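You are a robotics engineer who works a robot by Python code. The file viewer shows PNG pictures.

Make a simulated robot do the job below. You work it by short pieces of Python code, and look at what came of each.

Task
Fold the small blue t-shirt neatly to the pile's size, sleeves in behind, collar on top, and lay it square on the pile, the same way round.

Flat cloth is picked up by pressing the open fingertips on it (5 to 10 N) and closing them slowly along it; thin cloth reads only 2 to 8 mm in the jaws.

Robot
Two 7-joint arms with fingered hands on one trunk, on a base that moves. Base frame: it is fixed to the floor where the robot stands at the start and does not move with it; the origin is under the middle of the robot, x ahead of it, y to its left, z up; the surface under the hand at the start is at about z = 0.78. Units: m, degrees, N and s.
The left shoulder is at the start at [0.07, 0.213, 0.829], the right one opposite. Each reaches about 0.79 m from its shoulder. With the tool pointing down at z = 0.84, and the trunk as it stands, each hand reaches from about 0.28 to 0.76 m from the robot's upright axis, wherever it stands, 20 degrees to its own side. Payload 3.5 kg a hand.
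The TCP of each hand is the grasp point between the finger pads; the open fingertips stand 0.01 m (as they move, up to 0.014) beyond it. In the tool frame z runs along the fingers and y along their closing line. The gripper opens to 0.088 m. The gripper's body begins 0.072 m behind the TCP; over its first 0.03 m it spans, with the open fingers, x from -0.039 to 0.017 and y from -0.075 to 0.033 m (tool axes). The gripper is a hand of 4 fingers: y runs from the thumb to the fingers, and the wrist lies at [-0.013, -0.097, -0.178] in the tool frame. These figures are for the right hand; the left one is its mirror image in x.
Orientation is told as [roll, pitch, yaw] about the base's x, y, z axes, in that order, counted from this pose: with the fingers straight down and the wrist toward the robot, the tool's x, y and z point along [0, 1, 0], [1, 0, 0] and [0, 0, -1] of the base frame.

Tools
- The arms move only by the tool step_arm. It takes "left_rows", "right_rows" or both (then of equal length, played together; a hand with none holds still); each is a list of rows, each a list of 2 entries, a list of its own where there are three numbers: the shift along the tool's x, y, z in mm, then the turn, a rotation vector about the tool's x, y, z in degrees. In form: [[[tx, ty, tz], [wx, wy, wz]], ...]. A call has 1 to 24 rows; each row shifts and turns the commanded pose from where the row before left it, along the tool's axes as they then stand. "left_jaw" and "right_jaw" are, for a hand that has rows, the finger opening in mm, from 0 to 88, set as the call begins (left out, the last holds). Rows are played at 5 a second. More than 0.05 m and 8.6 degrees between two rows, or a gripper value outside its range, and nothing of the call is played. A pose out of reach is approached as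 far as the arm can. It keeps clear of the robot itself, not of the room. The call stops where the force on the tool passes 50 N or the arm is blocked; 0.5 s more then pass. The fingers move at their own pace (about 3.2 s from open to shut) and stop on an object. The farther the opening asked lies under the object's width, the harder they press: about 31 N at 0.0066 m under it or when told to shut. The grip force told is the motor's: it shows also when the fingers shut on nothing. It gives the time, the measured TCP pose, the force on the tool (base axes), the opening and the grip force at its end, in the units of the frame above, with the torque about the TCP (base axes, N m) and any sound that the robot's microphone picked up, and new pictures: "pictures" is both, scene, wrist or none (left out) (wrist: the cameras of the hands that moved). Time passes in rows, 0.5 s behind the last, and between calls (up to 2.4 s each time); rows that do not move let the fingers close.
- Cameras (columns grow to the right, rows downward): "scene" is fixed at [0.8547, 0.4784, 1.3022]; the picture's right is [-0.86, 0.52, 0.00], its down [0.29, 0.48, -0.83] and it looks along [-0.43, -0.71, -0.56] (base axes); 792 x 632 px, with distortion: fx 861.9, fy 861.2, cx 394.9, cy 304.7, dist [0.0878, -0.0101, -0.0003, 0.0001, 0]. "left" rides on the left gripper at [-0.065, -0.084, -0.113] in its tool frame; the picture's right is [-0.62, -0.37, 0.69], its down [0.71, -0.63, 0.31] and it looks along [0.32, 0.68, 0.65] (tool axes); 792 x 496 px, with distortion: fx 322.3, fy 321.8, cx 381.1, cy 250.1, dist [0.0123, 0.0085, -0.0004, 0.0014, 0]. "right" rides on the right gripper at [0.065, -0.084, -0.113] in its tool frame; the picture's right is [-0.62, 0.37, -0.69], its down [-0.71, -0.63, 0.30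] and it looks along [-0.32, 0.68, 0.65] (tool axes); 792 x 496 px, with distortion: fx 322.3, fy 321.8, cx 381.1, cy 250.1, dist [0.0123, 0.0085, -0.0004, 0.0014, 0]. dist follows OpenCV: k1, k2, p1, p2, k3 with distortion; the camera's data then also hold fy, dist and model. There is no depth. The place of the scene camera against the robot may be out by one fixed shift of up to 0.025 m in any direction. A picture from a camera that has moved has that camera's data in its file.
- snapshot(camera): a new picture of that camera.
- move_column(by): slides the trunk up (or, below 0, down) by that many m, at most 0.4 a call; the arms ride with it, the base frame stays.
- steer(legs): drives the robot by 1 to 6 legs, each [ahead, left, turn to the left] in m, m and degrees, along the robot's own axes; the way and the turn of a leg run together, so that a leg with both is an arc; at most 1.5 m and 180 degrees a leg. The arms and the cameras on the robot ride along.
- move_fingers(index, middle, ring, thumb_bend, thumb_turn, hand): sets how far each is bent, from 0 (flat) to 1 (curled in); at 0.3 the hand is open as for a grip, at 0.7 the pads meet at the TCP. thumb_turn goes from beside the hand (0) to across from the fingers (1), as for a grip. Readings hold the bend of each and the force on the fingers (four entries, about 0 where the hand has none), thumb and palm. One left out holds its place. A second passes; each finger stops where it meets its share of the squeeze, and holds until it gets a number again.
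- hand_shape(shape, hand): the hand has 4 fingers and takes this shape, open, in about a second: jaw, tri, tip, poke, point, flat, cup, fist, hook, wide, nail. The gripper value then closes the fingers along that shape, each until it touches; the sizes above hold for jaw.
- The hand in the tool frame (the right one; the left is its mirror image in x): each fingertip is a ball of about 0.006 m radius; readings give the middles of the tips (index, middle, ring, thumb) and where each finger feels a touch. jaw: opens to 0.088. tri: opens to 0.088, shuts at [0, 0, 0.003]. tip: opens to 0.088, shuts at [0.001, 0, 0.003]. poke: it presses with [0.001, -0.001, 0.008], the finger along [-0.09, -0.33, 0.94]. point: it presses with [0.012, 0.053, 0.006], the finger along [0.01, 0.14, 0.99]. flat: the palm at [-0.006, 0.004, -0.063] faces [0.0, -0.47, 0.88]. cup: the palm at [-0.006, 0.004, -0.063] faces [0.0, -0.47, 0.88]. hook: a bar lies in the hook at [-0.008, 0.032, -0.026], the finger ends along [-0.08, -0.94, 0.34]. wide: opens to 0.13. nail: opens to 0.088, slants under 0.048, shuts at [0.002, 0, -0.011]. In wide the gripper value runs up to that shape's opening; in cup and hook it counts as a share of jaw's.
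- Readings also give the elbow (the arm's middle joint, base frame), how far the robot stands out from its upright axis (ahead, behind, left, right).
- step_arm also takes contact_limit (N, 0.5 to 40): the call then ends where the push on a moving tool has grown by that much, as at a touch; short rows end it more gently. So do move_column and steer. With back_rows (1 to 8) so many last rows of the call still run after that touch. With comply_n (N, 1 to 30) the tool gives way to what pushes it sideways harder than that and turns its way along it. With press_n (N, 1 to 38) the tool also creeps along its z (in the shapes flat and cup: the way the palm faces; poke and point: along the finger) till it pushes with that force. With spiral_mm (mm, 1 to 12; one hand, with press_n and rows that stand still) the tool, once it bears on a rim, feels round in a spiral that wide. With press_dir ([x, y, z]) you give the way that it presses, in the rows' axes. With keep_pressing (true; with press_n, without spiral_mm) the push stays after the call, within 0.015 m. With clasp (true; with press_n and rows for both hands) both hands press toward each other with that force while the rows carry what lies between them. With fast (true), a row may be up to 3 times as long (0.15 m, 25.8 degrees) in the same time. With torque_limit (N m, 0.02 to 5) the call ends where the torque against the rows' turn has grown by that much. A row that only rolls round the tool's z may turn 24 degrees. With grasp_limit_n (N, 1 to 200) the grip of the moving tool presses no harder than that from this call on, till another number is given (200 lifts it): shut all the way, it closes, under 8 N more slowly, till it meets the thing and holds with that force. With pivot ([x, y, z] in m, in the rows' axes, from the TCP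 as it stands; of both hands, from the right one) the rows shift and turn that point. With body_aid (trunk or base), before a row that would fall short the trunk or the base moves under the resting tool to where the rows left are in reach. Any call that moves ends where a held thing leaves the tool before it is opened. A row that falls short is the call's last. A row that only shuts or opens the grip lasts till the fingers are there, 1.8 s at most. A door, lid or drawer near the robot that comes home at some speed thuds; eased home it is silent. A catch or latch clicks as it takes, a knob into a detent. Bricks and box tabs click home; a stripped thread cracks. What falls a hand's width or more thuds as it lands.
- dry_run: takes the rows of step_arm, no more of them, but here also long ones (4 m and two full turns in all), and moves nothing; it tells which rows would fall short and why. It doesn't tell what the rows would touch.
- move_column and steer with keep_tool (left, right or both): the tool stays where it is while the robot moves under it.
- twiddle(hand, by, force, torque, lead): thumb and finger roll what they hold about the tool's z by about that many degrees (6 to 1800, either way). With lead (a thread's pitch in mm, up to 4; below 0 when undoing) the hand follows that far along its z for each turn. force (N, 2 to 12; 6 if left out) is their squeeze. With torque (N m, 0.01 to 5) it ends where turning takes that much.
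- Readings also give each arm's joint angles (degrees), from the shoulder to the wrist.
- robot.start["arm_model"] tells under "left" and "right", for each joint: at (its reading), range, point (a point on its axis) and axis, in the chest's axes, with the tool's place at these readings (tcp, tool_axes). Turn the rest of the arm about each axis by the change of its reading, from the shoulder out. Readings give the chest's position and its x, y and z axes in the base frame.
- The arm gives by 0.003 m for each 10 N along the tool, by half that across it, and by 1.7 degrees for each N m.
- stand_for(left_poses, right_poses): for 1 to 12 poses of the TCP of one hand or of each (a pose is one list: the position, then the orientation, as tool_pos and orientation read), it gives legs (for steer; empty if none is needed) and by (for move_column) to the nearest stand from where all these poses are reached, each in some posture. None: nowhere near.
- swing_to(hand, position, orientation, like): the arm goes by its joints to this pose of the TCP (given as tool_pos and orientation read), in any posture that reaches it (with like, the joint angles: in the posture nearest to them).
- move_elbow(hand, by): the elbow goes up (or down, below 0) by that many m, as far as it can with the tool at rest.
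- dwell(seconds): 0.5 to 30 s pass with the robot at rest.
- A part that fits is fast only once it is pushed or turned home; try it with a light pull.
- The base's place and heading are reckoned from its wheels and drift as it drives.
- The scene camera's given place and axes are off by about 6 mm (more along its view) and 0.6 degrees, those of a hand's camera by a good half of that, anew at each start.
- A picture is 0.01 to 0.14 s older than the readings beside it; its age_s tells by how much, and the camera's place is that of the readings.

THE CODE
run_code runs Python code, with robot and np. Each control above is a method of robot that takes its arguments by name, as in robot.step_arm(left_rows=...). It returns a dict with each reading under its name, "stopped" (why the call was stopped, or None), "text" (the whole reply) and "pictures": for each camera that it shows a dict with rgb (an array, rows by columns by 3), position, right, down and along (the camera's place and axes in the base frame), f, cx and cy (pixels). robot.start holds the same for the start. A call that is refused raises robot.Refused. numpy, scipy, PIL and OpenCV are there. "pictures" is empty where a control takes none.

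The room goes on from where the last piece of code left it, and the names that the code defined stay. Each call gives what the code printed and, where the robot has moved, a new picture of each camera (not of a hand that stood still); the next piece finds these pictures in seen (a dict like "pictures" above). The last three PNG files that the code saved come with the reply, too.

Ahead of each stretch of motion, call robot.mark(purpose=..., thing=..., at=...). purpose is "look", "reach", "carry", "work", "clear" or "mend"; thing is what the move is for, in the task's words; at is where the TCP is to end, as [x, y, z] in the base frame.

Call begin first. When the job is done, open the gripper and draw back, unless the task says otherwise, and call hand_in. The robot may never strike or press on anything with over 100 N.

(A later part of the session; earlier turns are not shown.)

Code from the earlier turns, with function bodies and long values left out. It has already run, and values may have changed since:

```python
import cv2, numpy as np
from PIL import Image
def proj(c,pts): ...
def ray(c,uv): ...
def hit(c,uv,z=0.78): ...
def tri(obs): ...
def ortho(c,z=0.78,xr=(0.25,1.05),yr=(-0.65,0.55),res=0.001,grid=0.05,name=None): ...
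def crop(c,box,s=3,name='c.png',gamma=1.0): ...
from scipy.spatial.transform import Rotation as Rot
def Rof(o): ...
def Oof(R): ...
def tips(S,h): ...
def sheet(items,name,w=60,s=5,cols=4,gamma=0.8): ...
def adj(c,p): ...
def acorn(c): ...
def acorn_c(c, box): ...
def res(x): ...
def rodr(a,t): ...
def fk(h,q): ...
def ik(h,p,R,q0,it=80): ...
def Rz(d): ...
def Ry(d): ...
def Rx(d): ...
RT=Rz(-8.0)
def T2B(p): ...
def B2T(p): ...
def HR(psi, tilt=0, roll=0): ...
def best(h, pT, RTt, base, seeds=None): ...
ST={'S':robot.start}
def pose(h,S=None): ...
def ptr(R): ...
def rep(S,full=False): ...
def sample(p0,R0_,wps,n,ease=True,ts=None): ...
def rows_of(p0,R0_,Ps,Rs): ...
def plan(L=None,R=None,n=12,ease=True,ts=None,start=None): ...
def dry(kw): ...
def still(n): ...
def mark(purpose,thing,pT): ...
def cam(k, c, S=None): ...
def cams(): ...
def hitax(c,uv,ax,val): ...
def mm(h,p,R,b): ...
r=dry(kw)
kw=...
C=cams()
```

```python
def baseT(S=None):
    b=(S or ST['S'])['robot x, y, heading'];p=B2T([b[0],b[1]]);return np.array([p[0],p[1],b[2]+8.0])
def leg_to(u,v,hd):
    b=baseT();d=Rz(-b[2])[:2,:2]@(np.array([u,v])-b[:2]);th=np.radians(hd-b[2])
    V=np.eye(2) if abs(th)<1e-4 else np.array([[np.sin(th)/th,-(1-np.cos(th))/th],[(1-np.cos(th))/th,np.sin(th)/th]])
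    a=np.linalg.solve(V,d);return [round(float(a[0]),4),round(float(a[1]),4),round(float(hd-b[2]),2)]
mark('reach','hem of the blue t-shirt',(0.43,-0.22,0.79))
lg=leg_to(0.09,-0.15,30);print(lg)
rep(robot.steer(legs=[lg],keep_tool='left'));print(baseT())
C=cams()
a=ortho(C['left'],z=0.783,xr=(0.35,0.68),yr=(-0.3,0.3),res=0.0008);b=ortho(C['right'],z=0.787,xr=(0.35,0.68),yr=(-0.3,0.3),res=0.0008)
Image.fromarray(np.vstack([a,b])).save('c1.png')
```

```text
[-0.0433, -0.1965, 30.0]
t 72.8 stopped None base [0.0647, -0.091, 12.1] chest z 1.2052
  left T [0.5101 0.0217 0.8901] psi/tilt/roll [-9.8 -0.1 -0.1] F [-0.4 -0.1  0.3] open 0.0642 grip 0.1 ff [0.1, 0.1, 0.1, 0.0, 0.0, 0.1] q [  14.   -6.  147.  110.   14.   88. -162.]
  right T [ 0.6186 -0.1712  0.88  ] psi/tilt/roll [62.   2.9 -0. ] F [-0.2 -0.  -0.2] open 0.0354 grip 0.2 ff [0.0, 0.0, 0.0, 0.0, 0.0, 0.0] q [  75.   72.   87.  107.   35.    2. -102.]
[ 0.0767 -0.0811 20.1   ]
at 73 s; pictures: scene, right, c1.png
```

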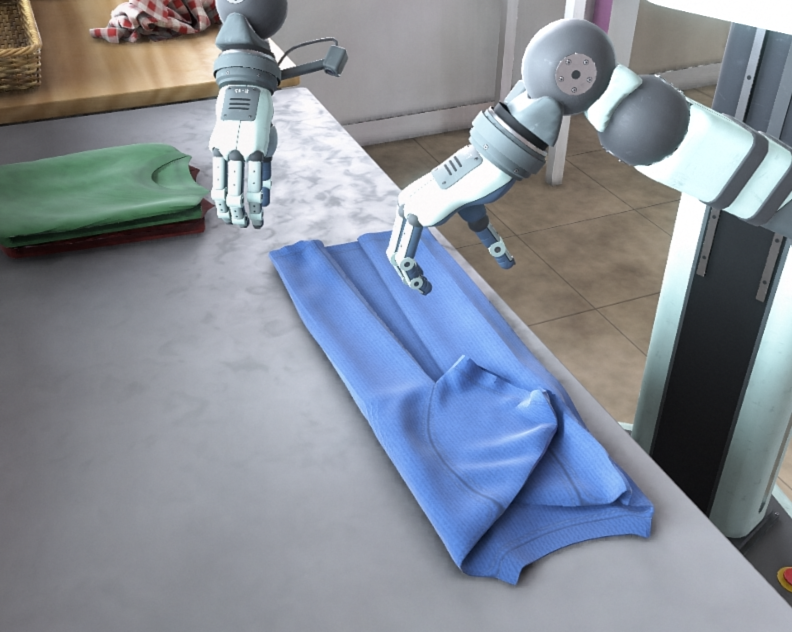

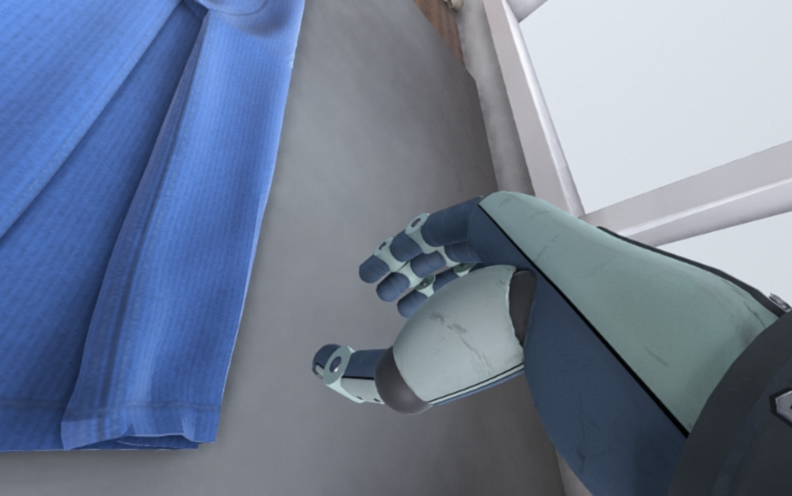

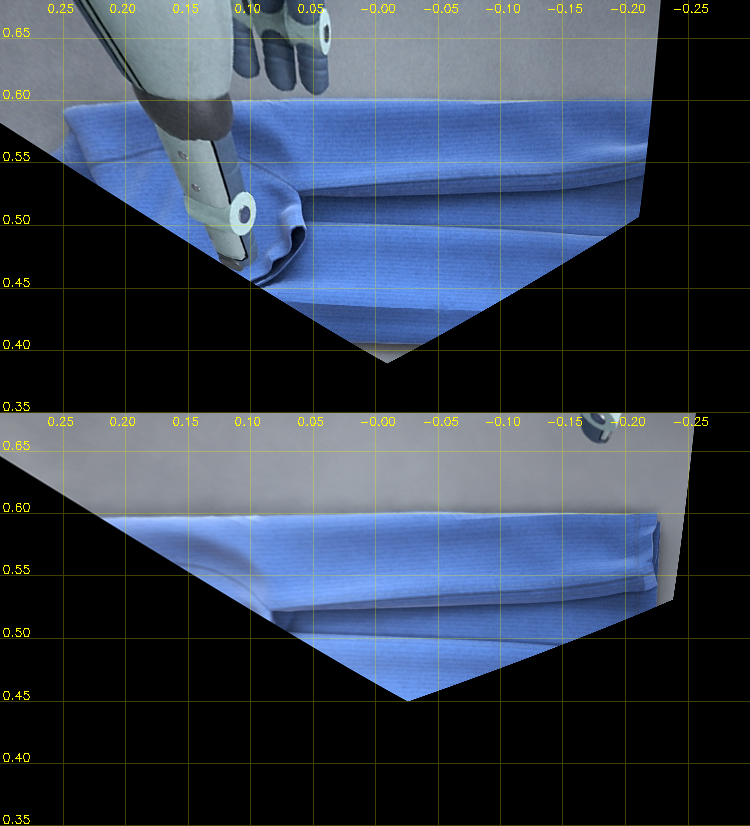

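```python
print(ST['S']['text'][-500:])
lg=leg_to(0.09,-0.15,30);print(lg)
rep(robot.steer(legs=[lg]));print(baseT())
PL=(0.432,-0.218);PR=(0.570,-0.222)
kw=plan(L=[((0.46,-0.12,0.87),HR(-40)),((PL[0],PL[1],0.825),HR(-72))],R=[((0.61,-0.21,0.865),HR(82)),((PR[0],PR[1],0.83),HR(90))],n=15)
r=robot.dry_run(**kw);print(r['text'])
b=tuple(baseT())+(1.205,)
for h,p,R in(('left',(PL[0],PL[1],0.79),HR(-72)),('right',(PR[0],PR[1],0.79),HR(90)),('left',(0.445,0.23,0.81),HR(-75,15)),('right',(0.572,0.23,0.81),HR(85))):
    o=best(h,p,R,b);print(h,round(o[0]),np.degrees(o[1]).round(),o[2][3])
```

```text
t_fingertips: [[0.0051, 0.0238, 0.0031], [-0.009, 0.0237, 0.0027], [-0.0222, 0.0244, 0.0007], [-0.0001, -0.0244, 0.0025]]
right_joint angles: [75.1, 72.0, 86.6, 106.9, 34.8, 2.3, -102.2]
right_elbow: [0.347, -0.528, 1.1731]
trunk travel left (down, up): [-0.768, 0.072]
robot x, y, heading: [0.0647, -0.091, 12.1]
stands out: [0.53, 0.26, 0.27, 0.55]
chest position: [0.0675, -0.0942, 1.2052]
chest axes: [[0.9772, 0.2121, -0.0027], [-0.2121, 0.9772, 0.0013], [0.0029, -0.0007, 1.0]]
cut short: leg 1
[-0.0172, -0.0681, 9.9]
t 74.5 stopped None base [0.0675, -0.1609, 21.9] chest z 1.205
  left T [0.4984 0.0256 0.8902] psi/tilt/roll [-0.  -0.1 -0. ] F [-0.4 -0.4  0. ] open 0.0644 grip 0.1 ff [0.0, 0.1, 0.0, 0.1, 0.0, 0.0] q [  14.   -6.  147.  111.   14.   88. -162.]
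  right T [ 0.6381 -0.1465  0.8798] psi/tilt/roll [71.7  2.9  0.1] F [-0.1 -0.3  0.3] open 0.0354 grip 0.0 ff [0.0, 0.0, 0.0, 0.0, 0.1, 0.0] q [  75.   72.   87.  107.   35.    2. -102.]
[ 0.0892 -0.1499 29.9   ]
left hand would fall short: row 3, 4, 5, 6, 7, 8, 9, 10, 11, 12, 13, 14, 15 (row 3: the arm would meet the robot's body; short by 0.008 m and 2.0 degrees; another posture of the arm reaches the last pose; with body_aid the robot looks for a place from which the rows are in reach)
left fingertips at the last pose, as now bent (base frame): [[0.395, -0.291, 0.822], [0.409, -0.288, 0.821], [0.423, -0.285, 0.825], [0.393, -0.212, 0.831]]
right fingertips at the last pose, as now bent (base frame): [[0.532, -0.274, 0.827], [0.546, -0.276, 0.827], [0.559, -0.278, 0.83], [0.53, -0.323, 0.828]]
left 9 [  68.  -14.   71.   80.   36.   10. -107.] [0.3128 0.1132 1.0932]
right 40 [106.  34. -17. 102. -44.  -5. -94.] [ 0.5467 -0.3292  1.2447]
left 47 [ 83.  24.  26.  53. -35. -59. -99.] [0.2215 0.2975 1.1481]
right 10 [ 79. -13.  47.  30.  17. -21. -73.] [ 0.4494 -0.0904  1.1304]
at 74 s; pictures: scene, right, left
```

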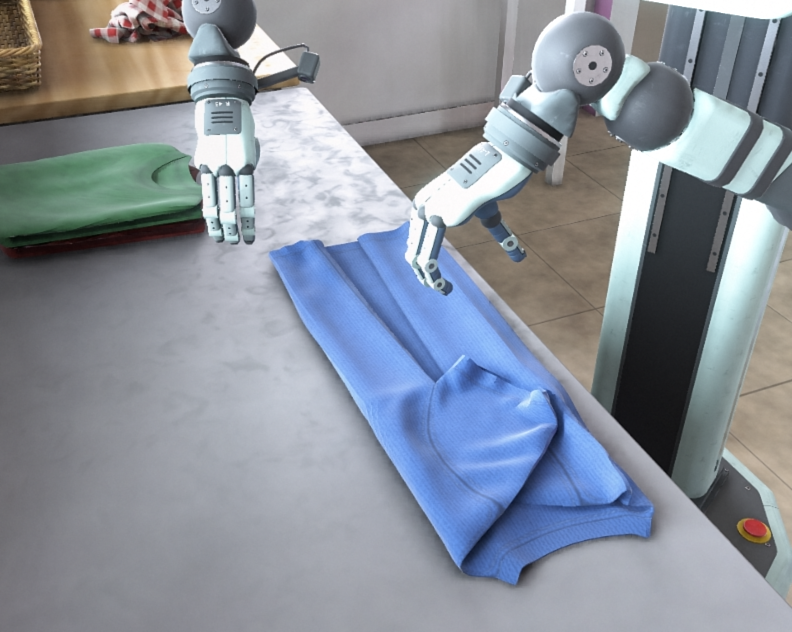

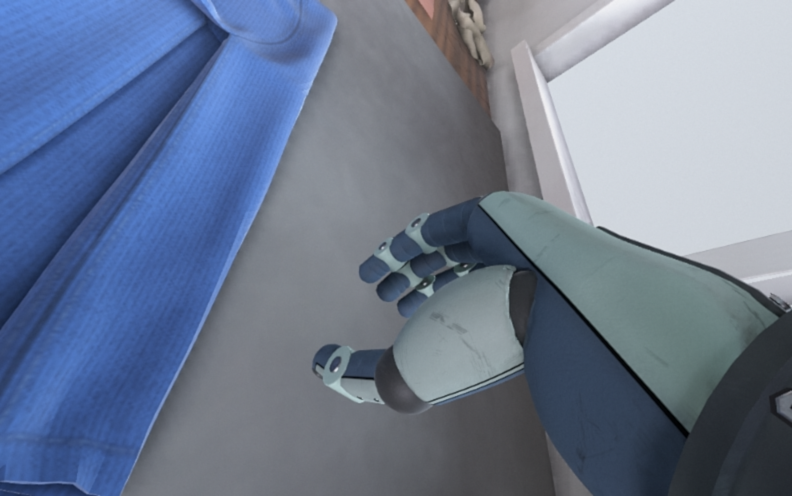

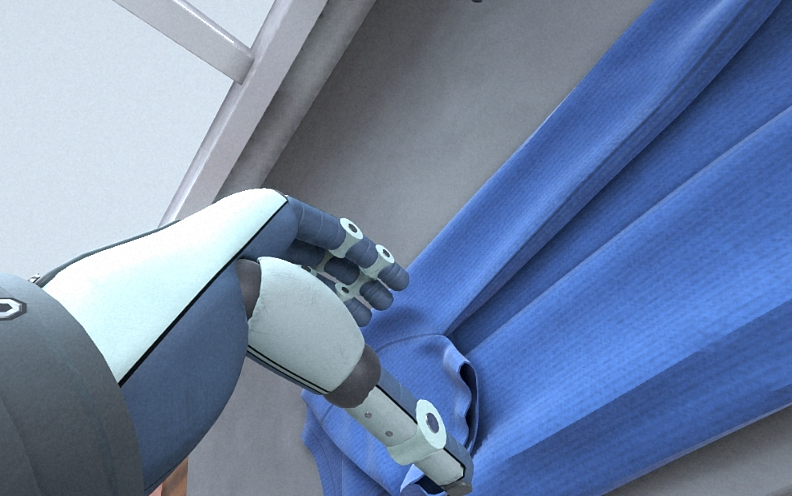

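```python
b=tuple(baseT())+(1.205,)
def fkT(h,q,b):
    p,R,pp,_=fk(h,np.radians(q));Rb=Rz(b[2]);o=np.array([b[0],b[1],b[3]]);return Rb@p+o,Rb@R,pp@Rb.T+o
q0=np.array(ST['S']['left_joint angles'])
o=best('left',(PL[0],PL[1],0.87),HR(-72),b);q1=np.degrees(o[1]);print(o[0],q1.round())
for s in np.linspace(0,1,9):
    p,R,pp=fkT('left',q0+(q1-q0)*s,b);print(round(s,2),p,ptr(R).round(),pp[3])
for wp in ([((0.5,0.03,0.9),HR(-50)),((0.46,-0.12,0.88),HR(-72)),((PL[0],PL[1],0.825),HR(-72))],[((0.54,0.0,0.95),HR(-20)),((0.47,-0.12,0.92),HR(-55)),((PL[0],PL[1],0.825),HR(-72))]):
    kw=plan(L=wp,R=[((0.61,-0.21,0.865),HR(82)),((PR[0],PR[1],0.83),HR(90))],n=18);dry(kw)
```

```text
9.86458339040653 [ 81. -13.  76.  90.  40.   8. -94.]
0.0 [0.4957 0.0263 0.8928] [-0.  0.  0.] [0.1445 0.077  0.9272]
0.12 [ 0.5438 -0.037   0.948 ] [-8. 14.  0.] [0.1807 0.0881 0.9439]
0.25 [ 0.5644 -0.1089  0.9938] [-18.  24.   1.] [0.2137 0.0979 0.9653]
0.38 [ 0.5598 -0.1801  1.0206] [-31.  31.   4.] [0.2431 0.1063 0.9907]
0.5 [ 0.5365 -0.2402  1.0229] [-44.  33.   7.] [0.2687 0.1132 1.0194]
0.62 [ 0.5038 -0.2791  1.0008] [-56.  30.   8.] [0.2901 0.1185 1.0508]
0.75 [ 0.4711 -0.2896  0.9606] [-65.  23.   7.] [0.3073 0.1222 1.0843]
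0.88 [ 0.4458 -0.2685  0.9128] [-71.  13.   4.] [0.3203 0.1242 1.1195]
1.0 [ 0.432  -0.2179  0.87  ] [-72.   0.   0.] [0.3289 0.1246 1.1557]
ROW TOO LONG left 33.991919628052784 12.324026371279801
DRY: left hand would fall short: row 2, 3, 4, 5, 6, 7, 8, 9, 10, 11, 12, 13, 14, 15, 16, 17, 18 (row 2: joint 3, 7 at its end (1 is at the shoulder); short by 0.002 m and 3.0 degrees; another posture of the arm reaches the last pose; with body_aid the robot looks for a place from which the rows are in reach)
left fingertips at the last pose, as now bent (base frame): [[0.395, -0.291, 0.823], [0.409, -0.288, 0.822], [0.423, -0.285, 0.826], [0.393, -0.212, 0.832]]
right fingertips at the last pose, as now bent (base frame): [[0.532, -0.274, 0.827], [0.546, -0.276, 0.827], [0.56, -0.278, 0.83], [0.53, -0.322, 0.828]]
DRY: left hand would fall short: row 2, 3, 4, 5, 6, 7, 8, 9, 10, 11, 12, 13, 14, 15, 16, 17, 18 (row 2: the arm would meet the robot's body; short by 0.003 m and 1.0 degrees; another posture of the arm reaches the last pose; with body_aid the robot looks for a place from which the rows are in reach)
left fingertips at the last pose, as now bent (base frame): [[0.395, -0.291, 0.822], [0.409, -0.288, 0.821], [0.422, -0.285, 0.825], [0.393, -0.212, 0.831]]
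right fingertips at the last pose, as now bent (base frame): [[0.532, -0.274, 0.827], [0.546, -0.276, 0.827], [0.56, -0.278, 0.83], [0.53, -0.322, 0.828]]
at 74 s; pictures: scene
```

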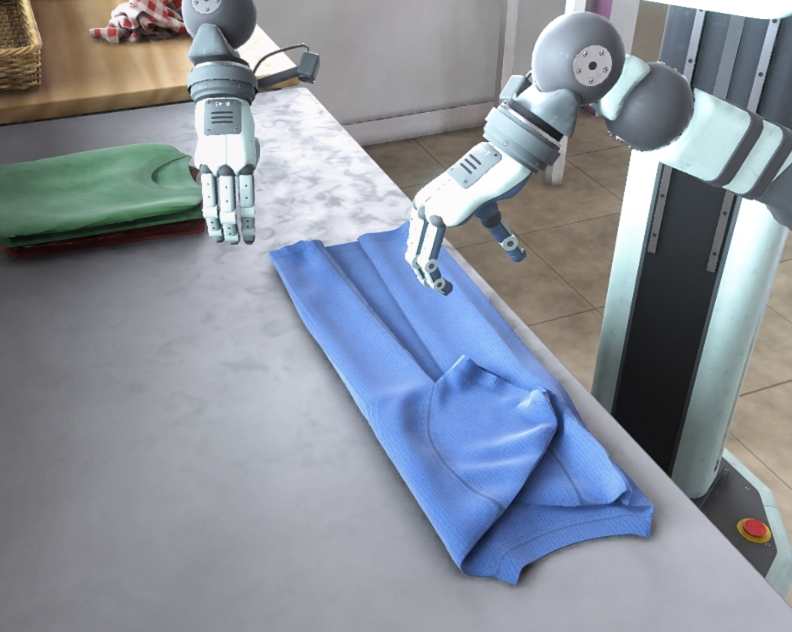

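```python
rep(robot.move_elbow(hand='left',by=0.2));print(B2T(ST['S']['left_elbow']))
kw=plan(L=[((0.46,-0.12,0.87),HR(-42)),((PL[0],PL[1],0.825),HR(-72))],R=[((0.61,-0.21,0.865),HR(82)),((PR[0],PR[1],0.83),HR(90))],n=15)
r=dry(kw)
if 'every row' in r['text']:
    rep(robot.step_arm(**kw,left_jaw=36,right_jaw=36))
    C=cams()
    a=ortho(C['left'],z=0.783,xr=(0.36,0.64),yr=(-0.3,-0.08),res=0.0004,grid=0.025);b=ortho(C['right'],z=0.787,xr=(0.36,0.64),yr=(-0.3,-0.08),res=0.0004,grid=0.025)
    Image.fromarray(np.hstack([a,b])).save('c1.png')
```

```text
t 74.9 stopped None base [0.0675, -0.1609, 22.0] chest z 1.205
  left T [0.4984 0.0252 0.8903] psi/tilt/roll [-0.  -0.1 -0. ] F [-0.6 -0.1  0. ] open 0.0644 grip 0.0 ff [0.0, 0.1, 0.1, 0.1, 0.0, 0.0] q [  14.   -6.  147.  110.   14.   88. -162.]
  right T [ 0.6382 -0.1465  0.88  ] psi/tilt/roll [71.8  3.   0.1] F [-0.2  0.2  0. ] open 0.0354 grip 0.2 ff [0.1, 0.1, 0.0, 0.0, 0.0, 0.1] q [  75.   72.   87.  107.   35.    2. -102.]
[0.1448 0.0762 0.9269]
DRY: left hand would fall short: row 3, 4, 5, 6, 7, 8, 9, 10, 11, 12, 13, 14, 15 (row 3: the arm would meet the robot's body; short by 0.009 m and 2.0 degrees; another posture of the arm reaches the last pose; with body_aid the robot looks for a place from which the rows are in reach)
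left fingertips at the last pose, as now bent (base frame): [[0.395, -0.29, 0.822], [0.409, -0.288, 0.821], [0.422, -0.284, 0.825], [0.393, -0.211, 0.831]]
right fingertips at the last pose, as now bent (base frame): [[0.532, -0.274, 0.827], [0.546, -0.276, 0.827], [0.559, -0.278, 0.83], [0.53, -0.322, 0.828]]
at 75 s; pictures: scene
```

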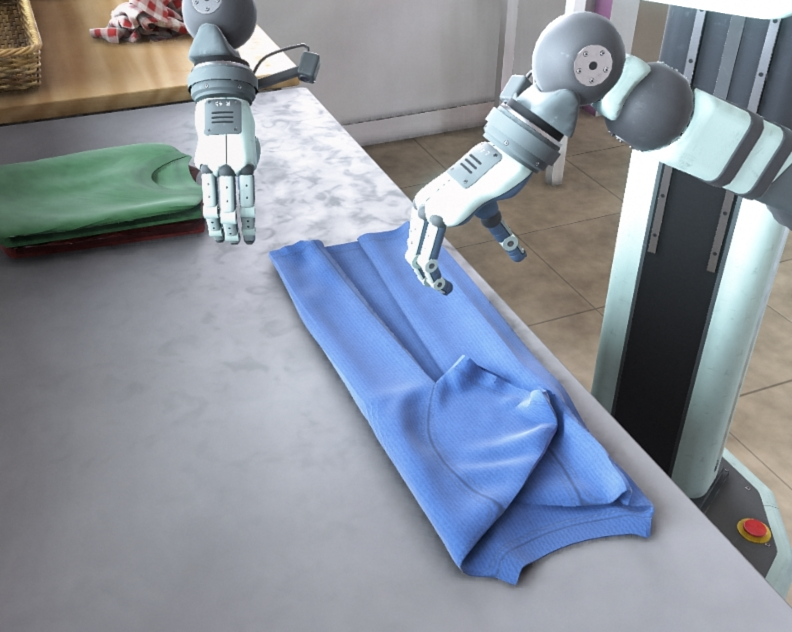

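```python
print([l for l in ST['S']['text'].split('\n') if 'elbow' in l or 'short' in l or 'stop' in l])
def hand_pts(h,p,R):
    sx=1 if h=='right' else -1
    L=[((0,0,0),0.012),((-0.023*sx,0.02,0),0.01),((0,-0.025,0),0.01),((-0.01*sx,0.04,-0.04),0.025),((-0.01*sx,0.02,-0.08),0.033),((0,-0.035,-0.05),0.018),((-0.01*sx,-0.03,-0.1),0.038),((-0.013*sx,-0.06,-0.135),0.042),((-0.013*sx,-0.097,-0.178),0.04),((0.065*sx,-0.084,-0.113),0.024),((0.03*sx,-0.085,-0.135),0.02)]
    return np.array([p+R@np.array(a) for a,_ in L]),np.array([r for _,r in L])
def arm_pts(pp):
    A=[pp[3]+(pp[4]-pp[3])*s for s in np.linspace(0,1,6)]+[pp[5]]
    return np.array(A),np.full(len(A),0.045)
def clear(a,b_):
    return (np.linalg.norm(a[0][:,None]-b_[0][None],axis=2)-a[1][:,None]-b_[1][None]).min()
def body(h,q,b):
    p,R,pp=fkT(h,q,b);a=hand_pts(h,p,R);c=arm_pts(pp);return np.vstack([a[0],c[0]]),np.r_[a[1],c[1]]
b=tuple(baseT())+(1.205,)
RB=body('right',np.array(ST['S']['right_joint angles']),b)
q0=np.array(ST['S']['left_joint angles'])
for tgt,psi in (((0.47,-0.03,0.88),-40),((0.45,-0.06,0.88),-55),((0.44,-0.1,0.87),-65),((0.42,-0.12,0.87),-70),((0.42,-0.05,0.87),-70),((0.42,-0.16,0.86),-70)):
    o=best('left',tgt,HR(psi),b);q1=np.degrees(o[1])
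    qs=[q0+(q1-q0)*s for s in np.linspace(0,1,15)]
    Ps=np.array([fkT('left',q,b)[0] for q in qs])
    print(tgt,psi,round(o[0]),q1.round(),'clear %.3f'%min(clear(body('left',q,b),RB) for q in qs),'z',Ps[:,2].min().round(3),Ps[:,2].max().round(3),'len %.2f'%np.linalg.norm(np.diff(Ps,axis=0),axis=1).sum())
```

```text
['left_elbow: [0.154, 0.0553, 0.9269]', 'right_elbow: [0.419, -0.5429, 1.1732]']
(0.47, -0.03, 0.88) -40 35 [ 95.  12.  62. 107.  28.  16. -72.] clear -0.004 z 0.88 1.014 len 0.49
(0.45, -0.06, 0.88) -55 32 [ 95.   9.  62. 107.  26.   8. -83.] clear -0.015 z 0.88 1.025 len 0.52
(0.44, -0.1, 0.87) -65 27 [ 92.   4.  63. 103.  27.   5. -90.] clear -0.007 z 0.87 1.028 len 0.55
(0.42, -0.12, 0.87) -70 25 [ 91.   2.  65. 105.  28.   5. -92.] clear 0.005 z 0.87 1.034 len 0.57
(0.42, -0.05, 0.87) -70 35 [ 95.  12.  59. 108.  23.  -1. -97.] clear -0.008 z 0.87 1.023 len 0.55
(0.42, -0.16, 0.86) -70 20 [ 85.  -3.  70. 100.  34.   9. -93.] clear -0.001 z 0.86 1.025 len 0.56
at 75 s; pictures: none, as the robot has not moved
```

```python
def manifold(h,q,sgn,n=60,step=0.08):
    q=np.radians(q).copy();p,R,_,_=fk(h,q);prev=None;out=[]
    for k in range(n):
        pp,RR,pts_,axs=fk(h,q);J=np.vstack([np.cross(axs,pp-pts_).T,0.25*axs.T]);nv=np.linalg.svd(J)[2][-1]
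        if prev is None: nv=nv*np.sign(nv[2])*sgn
        elif nv@prev<0: nv=-nv
        prev=nv;q=q+nv*step
        for _ in range(3):
            pp,RR,pts_,axs=fk(h,q);J=np.vstack([np.cross(axs,pp-pts_).T,0.25*axs.T]);q=q+np.linalg.pinv(J)@np.r_[p-pp,0.25*Rot.from_matrix(R@RR.T).as_rotvec()]
        out.append((np.degrees(q),pts_[3]))
    return out
for q,e in manifold('left',q0,-1)[::5]: print(q.round(),e)
tests={'up first':[((0.50,0.03,1.0),HR(-5)),((0.46,-0.08,0.97),HR(-50)),((PL[0],PL[1],0.825),HR(-72))],
'tilt':[((0.50,0.0,0.93),HR(-15,20)),((0.46,-0.10,0.92),HR(-50,20)),((PL[0],PL[1],0.825),HR(-72))],
'out':[((0.54,0.06,0.92),HR(-10,15)),((0.47,-0.08,0.9),HR(-55,10)),((PL[0],PL[1],0.825),HR(-72))],
'roll+':[((0.49,0.0,0.92),HR(-10,5,20)),((0.46,-0.10,0.9),HR(-50,5,15)),((PL[0],PL[1],0.825),HR(-72))],
'roll-':[((0.49,0.0,0.92),HR(-10,5,-20)),((0.46,-0.10,0.9),HR(-50,5,-15)),((PL[0],PL[1],0.825),HR(-72))]}
for k,wp in tests.items():
    kw=plan(L=wp,R=[((0.61,-0.21,0.865),HR(82)),((PR[0],PR[1],0.83),HR(90))],n=22);print(k,robot.dry_run(**kw)['text'].split('\n')[0][:230])
```

```text
[  14.   -5.  146.  111.   10.   88. -165.] [ 0.161   0.1704 -0.278 ]
[  14.   -4.  141.  111.   -8.   88. -177.] [ 0.1636  0.1744 -0.2777]
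[  16.   -4.  136.  110.  -26.   88. -190.] [ 0.17    0.175  -0.2755]
[  18.   -4.  132.  109.  -44.   88. -204.] [ 0.1794  0.1717 -0.2714]
[  21.   -5.  128.  107.  -62.   89. -217.] [ 0.1908  0.1649 -0.2653]
[  24.   -7.  125.  104.  -79.   90. -231.] [ 0.2037  0.1557 -0.257 ]
[  28.   -8.  123.  100.  -96.   91. -245.] [ 0.2194  0.1476 -0.2462]
[  36.   -6.  115.   97. -112.   98. -251.] [ 0.2496  0.1584 -0.2276]
[  46.   -1.  102.   94. -121.  108. -245.] [ 0.2846  0.1786 -0.1992]
[  56.    1.   88.   92. -129.  118. -238.] [ 0.3138  0.1883 -0.1636]
[  67.    0.   74.   90. -136.  127. -229.] [ 0.3358  0.1861 -0.1241]
[  76.   -3.   59.   89. -144.  136. -220.] [ 0.3492  0.1723 -0.0843]
up first left hand would fall short: row 3, 4, 5, 6, 7, 8, 9, 10, 11, 12, 13, 14, 15, 16, 17, 18, 19, 20, 21, 22 (row 3: the arm would meet the robot's body; short by 0.011 m and 0.0 degrees; another posture of the arm reaches the last pos
tilt left hand would fall short: row 4, 5, 6, 7, 8, 9, 10, 11, 12, 13, 14, 15, 16, 17, 18, 19, 20, 21 (row 4: joint 3, 7 at its end (1 is at the shoulder); short by 0.01 m and 5.0 degrees; another posture of the arm reaches the last po
out left hand would fall short: row 3, 4, 5, 6, 7, 8, 9, 10, 11, 12, 13, 14, 15, 16, 17, 18, 19, 20, 21 (row 3: joint 3, 7 at its end (1 is at the shoulder); short by 0.014 m and 3.0 degrees; another posture of the arm reaches the las
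roll+ left hand would fall short: row 11, 12, 13, 14, 15, 16, 17, 18, 19, 20, 21 (row 11: the arm would meet the robot's body; short by 0.018 m and 6.0 degrees; another posture of the arm reaches the last pose; with body_aid the robot l
roll- left hand would fall short: row 3, 4, 5, 6, 7, 8, 9, 10, 11, 12, 13, 14, 15, 16, 17, 18, 19, 20, 21 (row 3: joint 3, 7 at its end (1 is at the shoulder); short by 0.006 m and 3.0 degrees; another posture of the arm reaches the las
at 75 s; pictures: scene
```

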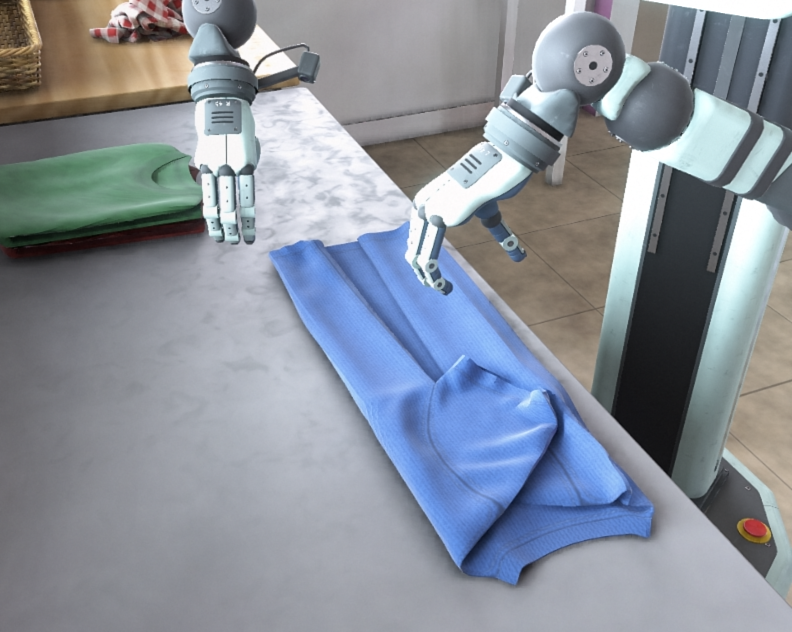

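```python
qr0=np.array(ST['S']['right_joint angles'])
good=None
for tgt,psi in (((0.42,-0.12,0.87),-70),((0.42,-0.05,0.88),-60),((0.42,-0.17,0.86),-72)):
    q1=np.degrees(best('left',tgt,HR(psi),b)[1])
    ss=np.linspace(0,1,9)[1:];off=pose('left')[0]-fkT('left',q0,b)[0]
    wp=[(fkT('left',q0+(q1-q0)*s,b)[0]+off*(1-s),fkT('left',q0+(q1-q0)*s,b)[1]) for s in ss]+[((PL[0],PL[1],0.825),HR(-72))]
    wr=[((0.625,-0.2,0.868),HR(80)),((0.60,-0.225,0.85),HR(88)),((PR[0],PR[1],0.83),HR(90))]
    kw=plan(L=wp,n=24);kr=plan(R=wr,n=12);kw['right_rows']=kr['right_rows']+still(12)
    Pl,Rl_=sample(*pose('left'),wp,24);Pr,Rr_=sample(*pose('right'),wr,12)
    cl_=min(clear(hand_pts('left',Pl[i],Rl_[i]),hand_pts('right',Pr[min(i,11)],Rr_[min(i,11)])) for i in range(24))
    t=robot.dry_run(**kw)['text'].split('\n')[0][:230];print(tgt,'clear %.3f'%cl_,t)
    if 'every row' in t and (good is None or cl_>good[0]): good=(cl_,kw)
```

```text
(0.42, -0.12, 0.87) clear 0.038 every row is in reach
(0.42, -0.05, 0.88) clear 0.043 every row is in reach
(0.42, -0.17, 0.86) clear 0.011 every row is in reach
at 75 s; pictures: scene
```

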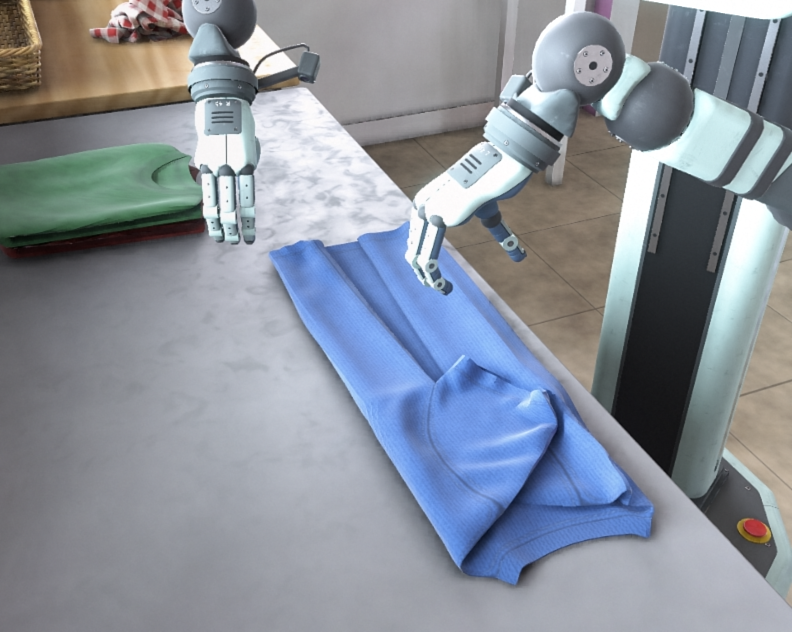

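```python
q1=np.degrees(best('left',(0.42,-0.05,0.88),HR(-60),b)[1]);off=pose('left')[0]-fkT('left',q0,b)[0]
good=None
for smax in (0.3,0.4,0.5,0.65):
    ss=np.linspace(0,smax,4)[1:]
    wp=[(fkT('left',q0+(q1-q0)*s,b)[0]+off*(1-s),fkT('left',q0+(q1-q0)*s,b)[1]) for s in ss]+[((PL[0],-0.2,0.89),HR(-66,6)),((PL[0],PL[1],0.825),HR(-72))]
    kw=plan(L=wp,n=21);kr=plan(R=wr,n=11);kw['right_rows']=kr['right_rows']+still(10)
    Pl,Rl_=sample(*pose('left'),wp,21);Pr,Rr_=sample(*pose('right'),wr,11)
    cl_=min(clear(hand_pts('left',Pl[i],Rl_[i]),hand_pts('right',Pr[min(i,10)],Rr_[min(i,10)])) for i in range(21))
    t=robot.dry_run(**kw)['text'].split('\n')[0][:230];print(smax,'clear %.3f'%cl_,t)
    if 'every row' in t and cl_>0.025 and good is None: good=kw
if good:
    mark('reach','hem of the blue t-shirt',(PL[0],PL[1],0.79))
    rep(robot.step_arm(**good,left_jaw=36,right_jaw=36))
    C=cams()
    a=ortho(C['left'],z=0.783,xr=(0.36,0.64),yr=(-0.3,-0.08),res=0.0004,grid=0.025);b_=ortho(C['right'],z=0.787,xr=(0.36,0.64),yr=(-0.3,-0.08),res=0.0004,grid=0.025)
    Image.fromarray(np.hstack([a,b_])).save('c1.png')
```

```text
0.3 clear 0.041 every row is in reach
0.4 clear 0.042 every row is in reach
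0.5 clear 0.042 every row is in reach
0.65 clear 0.042 every row is in reach
t 79.5 stopped None base [0.0675, -0.1609, 22.0] chest z 1.2048
  left T [ 0.4319 -0.2175  0.8244] psi/tilt/roll [-72.2   0.3   0. ] F [-0.5 -0.2  0.4] open 0.0368 grip 0.1 ff [0.1, 0.1, 0.1, 0.0, 0.1, 0.0] q [  46.  -11.  105.   81.   63.   31. -128.]
  right T [ 0.5697 -0.2219  0.8302] psi/tilt/roll [89.9 -0.1  0.1] F [ 0.  -0.1 -0.1] open 0.0354 grip 0.0 ff [0.0, 0.0, 0.0, 0.0, 0.1, 0.1] q [  71.   82.   79.  111.   32.   -8. -125.]
at 80 s; pictures: scene, right, left, c1.png
```

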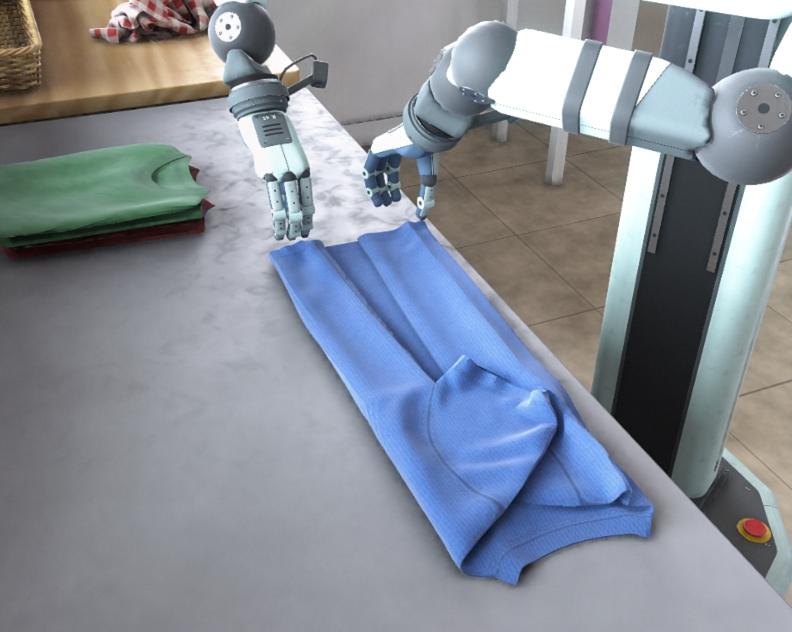

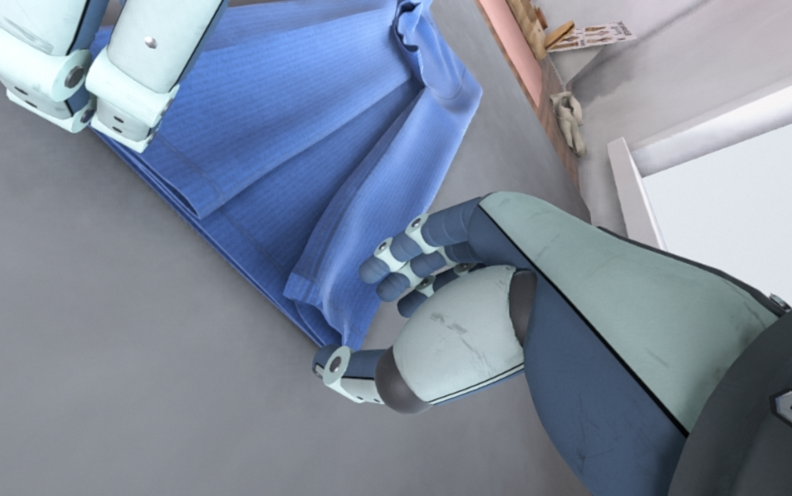

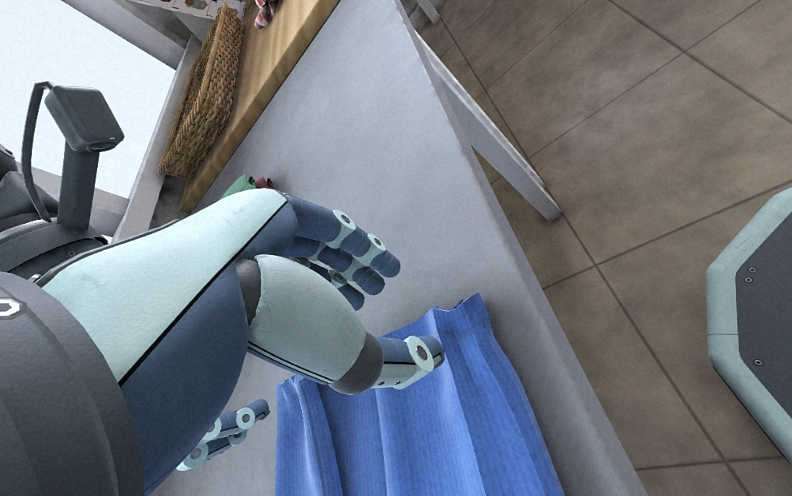

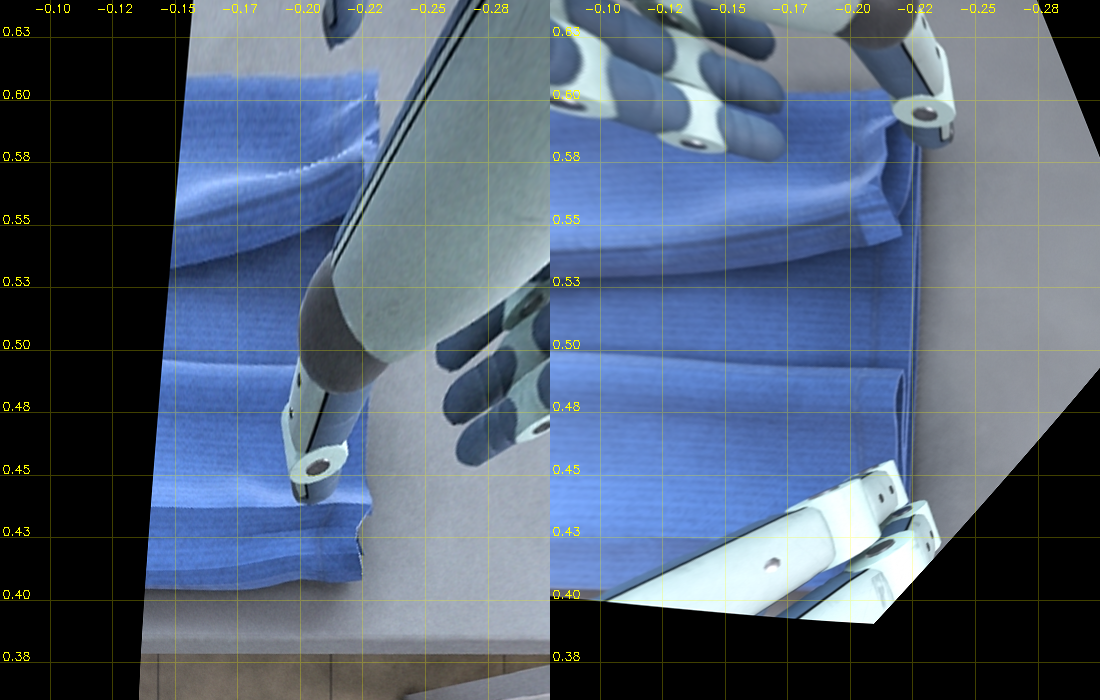

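```python
def arcC(pl,pr,angs,h=0.165):
    WL=[];WR=[]
    for a in angs:
        c_,s2=np.cos(np.radians(a)),np.sin(np.radians(a));f=a/180
        WL.append(((pl[0]+0.004*f,pl[1]+0.213*(1-c_),pl[2]+h*s2+0.022*f),HR(-72-6*f,20*f)))
        WR.append(((pr[0]+0.002*f,pr[1]+0.213*(1-c_),pr[2]+h*s2+0.022*f),HR(90-6*f,0)))
    return WL,WR
WL,WR=arcC((0.433,-0.213,0.79),(0.57,-0.205,0.795),(20,45,70,95,120,145,165,180))
r=dry(plan(L=WL,R=WR,n=24))
if 'every row' in r['text']:
    rep(robot.step_arm(**plan(L=[((0.436,-0.223,0.806),HR(-72)),((0.436,-0.223,0.794),HR(-72))],R=[((0.569,-0.225,0.811),HR(90)),((0.569,-0.225,0.798),HR(90))],n=5)))
    rep(robot.step_arm(left_rows=still(6),right_rows=still(6),press_n=6.5))
```

```text
DRY: every row is in reach
left fingertips at the last pose, as now bent (base frame): [[0.458, 0.126, 0.82], [0.472, 0.127, 0.82], [0.486, 0.129, 0.823], [0.46, 0.173, 0.805]]
right fingertips at the last pose, as now bent (base frame): [[0.598, 0.164, 0.814], [0.612, 0.161, 0.814], [0.625, 0.158, 0.817], [0.591, 0.117, 0.815]]
t 80.9 stopped None base [0.0675, -0.1609, 22.0] chest z 1.2048
  left T [ 0.4354 -0.2232  0.794 ] psi/tilt/roll [-71.9  -0.3   0.1] F [-0.4 -0.1  0.8] open 0.0368 grip 0.1 ff [0.1, 0.0, 0.0, 0.0, 0.0, 0.0] q [  45.  -12.  101.   76.   57.   29. -132.]
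  right T [ 0.5686 -0.2249  0.7976] psi/tilt/roll [89.9 -0.1  0.1] F [-0.   0.1  0.2] open 0.0354 grip 0.1 ff [0.1, 0.0, 0.0, 0.0, 0.0, 0.1] q [  67.   79.   76.  106.   26.   -8. -127.]
t 82.9 stopped None base [0.0675, -0.1609, 22.0] chest z 1.205
  left T [ 0.4355 -0.2233  0.7916] psi/tilt/roll [-71.9  -0.4   0.2] F [-1.   0.3  7.9] open 0.0352 grip 0.1 ff [0.0, 0.1, 0.1, 0.0, 0.1, 0.0] q [  45.  -12.  101.   75.   56.   29. -133.]
  right T [ 0.569  -0.2235  0.7945] psi/tilt/roll [90.   0.5  0. ] F [-0.1 -1.3  6.9] open 0.0347 grip 0.0 ff [0.1, 0.1, 0.1, 0.1, 0.0, 0.1] q [  67.   78.   76.  106.   25.   -9. -128.]
at 83 s; pictures: scene, right, left
```

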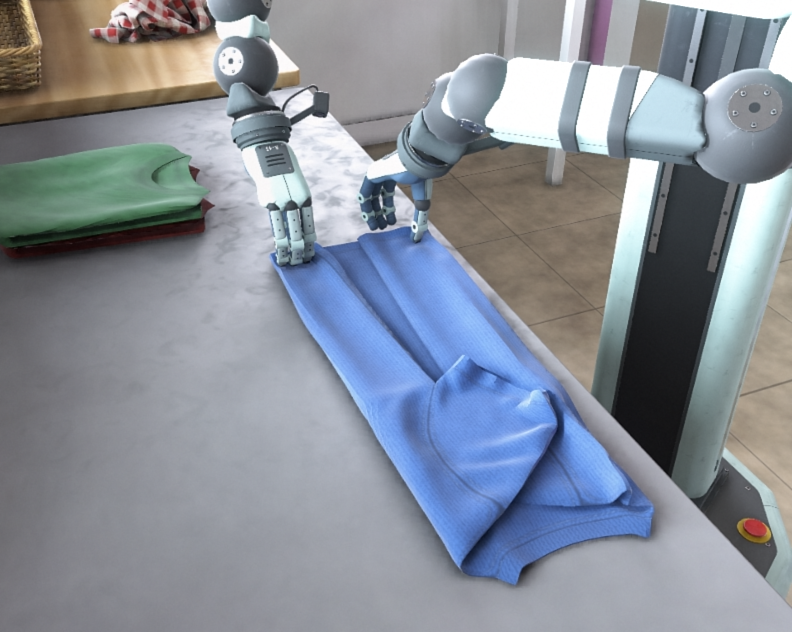

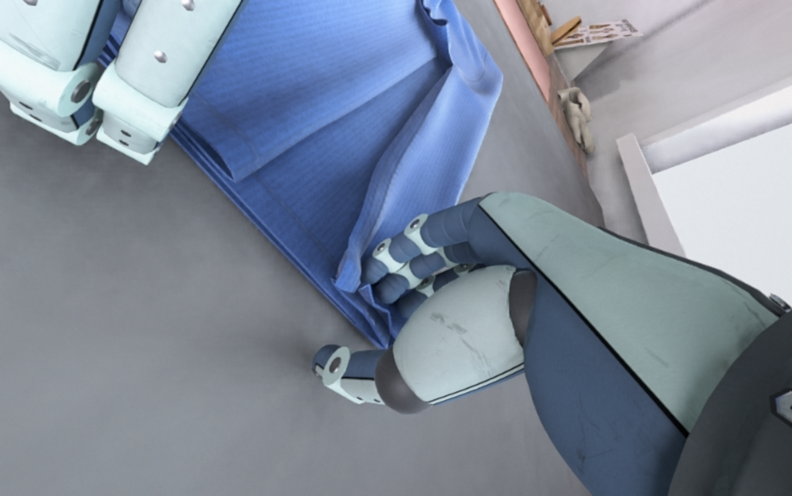

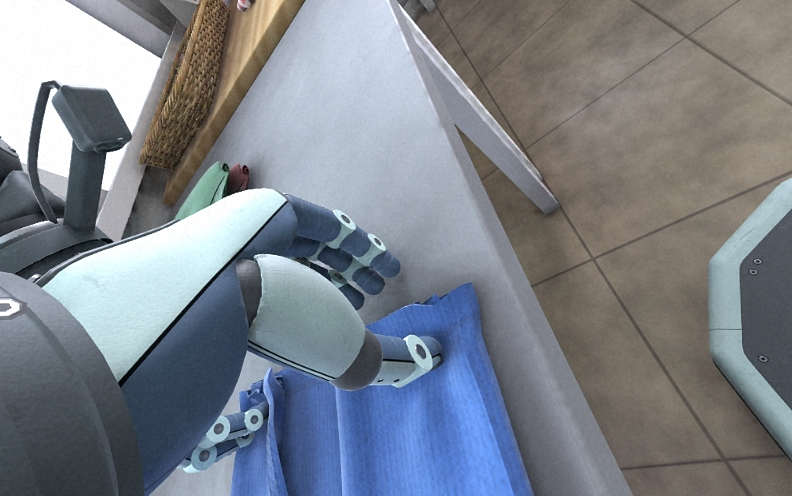

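```python
rep(robot.step_arm(left_rows=[[[0,-1.4,0],[0,0,0]]]*7+still(2),right_rows=[[[0,2.4,0],[0,0,0]]]*7+still(2),press_n=6.5,left_jaw=0,right_jaw=0))
print(ST['S']['left_fingertips'],ST['S']['right_fingertips'])
pl0=pose('left')[0];pr0=pose('right')[0]
mark('work','hem of the blue t-shirt',(pl0[0],pl0[1]+0.426,0.815))
WL,WR=arcC(pl0,pr0,(10,20))
rep(robot.step_arm(**plan(L=WL,R=WR,n=6)))
```

```text
t 85.3 stopped None base [0.0675, -0.1609, 22.0] chest z 1.2049
  left T [ 0.4332 -0.2144  0.7919] psi/tilt/roll [-71.9  -0.2   0.2] F [-0.7 -0.1  5.5] open 0.0 grip 30.7 ff [0.1, 0.0, 0.0, 0.0, 0.0, 0.0] q [  45.  -10.  101.   77.   57.   29. -132.]
  right T [ 0.5694 -0.2071  0.7943] psi/tilt/roll [89.9  0.3  0. ] F [0.  0.4 6.6] open 0.0 grip 31.0 ff [0.0, 0.1, 0.1, 0.0, 0.0, 0.0] q [  67.   76.   76.  106.   26.   -7. -126.]
[[-0.0062, 0.0027, 0.0042], [0.0095, 0.0007, 0.0046], [0.023, -0.0012, 0.0001], [0.0013, -0.0062, 0.0031]] [[0.0058, 0.0024, 0.0024], [-0.008, 0.0022, 0.0028], [-0.0226, -0.0012, -0.0001], [-0.0005, -0.0061, 0.0019]]
t 87.8 stopped None base [0.0675, -0.1609, 22.0] chest z 1.2045
  left T [ 0.4333 -0.2009  0.8481] psi/tilt/roll [-72.6   2.   -0.3] F [-0.3 -0.2  0. ] open 0.0 grip 30.4 ff [0.0, 0.0, 0.0, 0.1, 0.0, 0.0] q [  49.   -8.  107.   86.   66.   27. -123.]
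  right T [ 0.5689 -0.1949  0.8499] psi/tilt/roll [89.5 -0.2 -0.2] F [-0.5  0.2 -0.4] open 0.0 grip 31.1 ff [0.0, 0.1, 0.0, 0.1, 0.1, 0.1] q [  76.   79.   79.  114.   35.   -5. -119.]
at 88 s; pictures: scene, right, left
```

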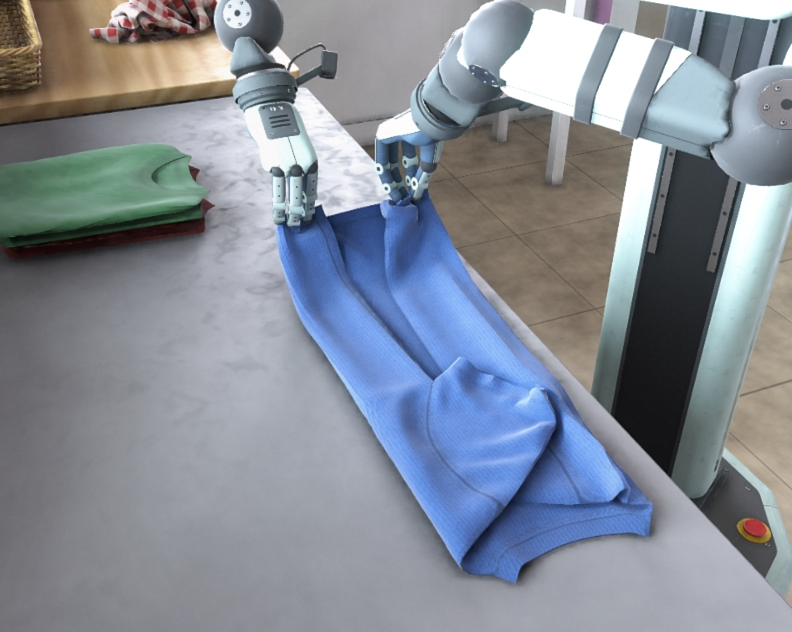

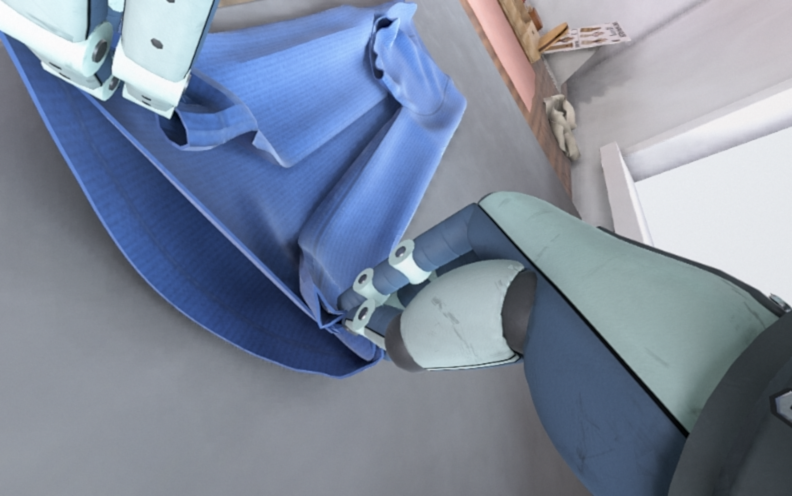

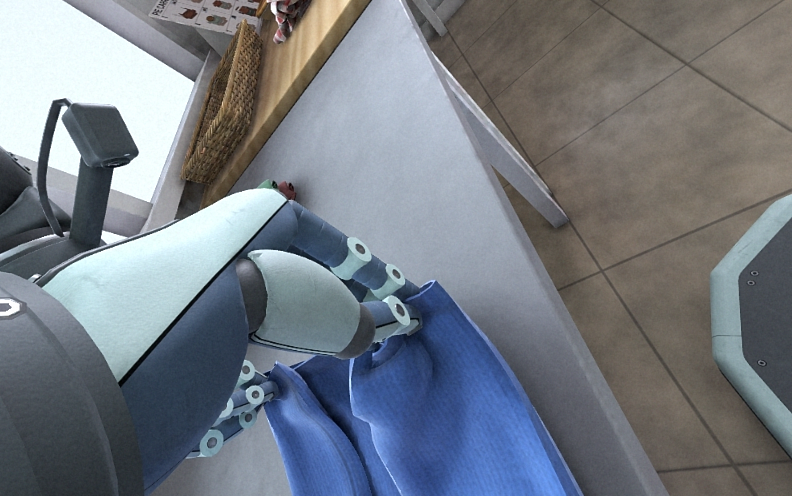

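```python
WL,WR=arcC(pl0,pr0,(45,70,95,120,145,163))
kw=plan(L=WL,R=WR,n=22)
r=dry(kw)
if 'every row' in r['text']:
    rep(robot.step_arm(**kw))
    C=cams();ortho(C['scene'],z=0.79,xr=(0.33,0.7),yr=(-0.2,0.33),res=0.0006,name='c2.png')
```

```text
DRY: every row is in reach
left fingertips at the last pose, as now bent (base frame): [[0.456, 0.136, 0.857], [0.472, 0.138, 0.856], [0.484, 0.143, 0.86], [0.462, 0.145, 0.855]]
right fingertips at the last pose, as now bent (base frame): [[0.59, 0.132, 0.859], [0.606, 0.129, 0.859], [0.617, 0.122, 0.862], [0.596, 0.126, 0.861]]
t 93.3 stopped None base [0.0675, -0.1609, 22.0] chest z 1.2047
  left T [0.4379 0.2019 0.8598] psi/tilt/roll [-77.5  17.9   0.2] F [-0.5 -0.5  0.2] open 0.0 grip 31.5 ff [0.0, 0.1, 0.0, 0.1, 0.0, 0.0] q [  78.   36.   79.   66.   52.  -52. -158.]
  right T [0.5716 0.2104 0.8624] psi/tilt/roll [84.5 -0.   0. ] F [-0.4  0.  -0.6] open 0.0 grip 31.1 ff [0.1, 0.1, 0.0, 0.1, 0.1, 0.0] q [ 81.   2.  80.  51.  39.  -2. -94.]
at 95 s; pictures: scene, right, left, c2.png
```

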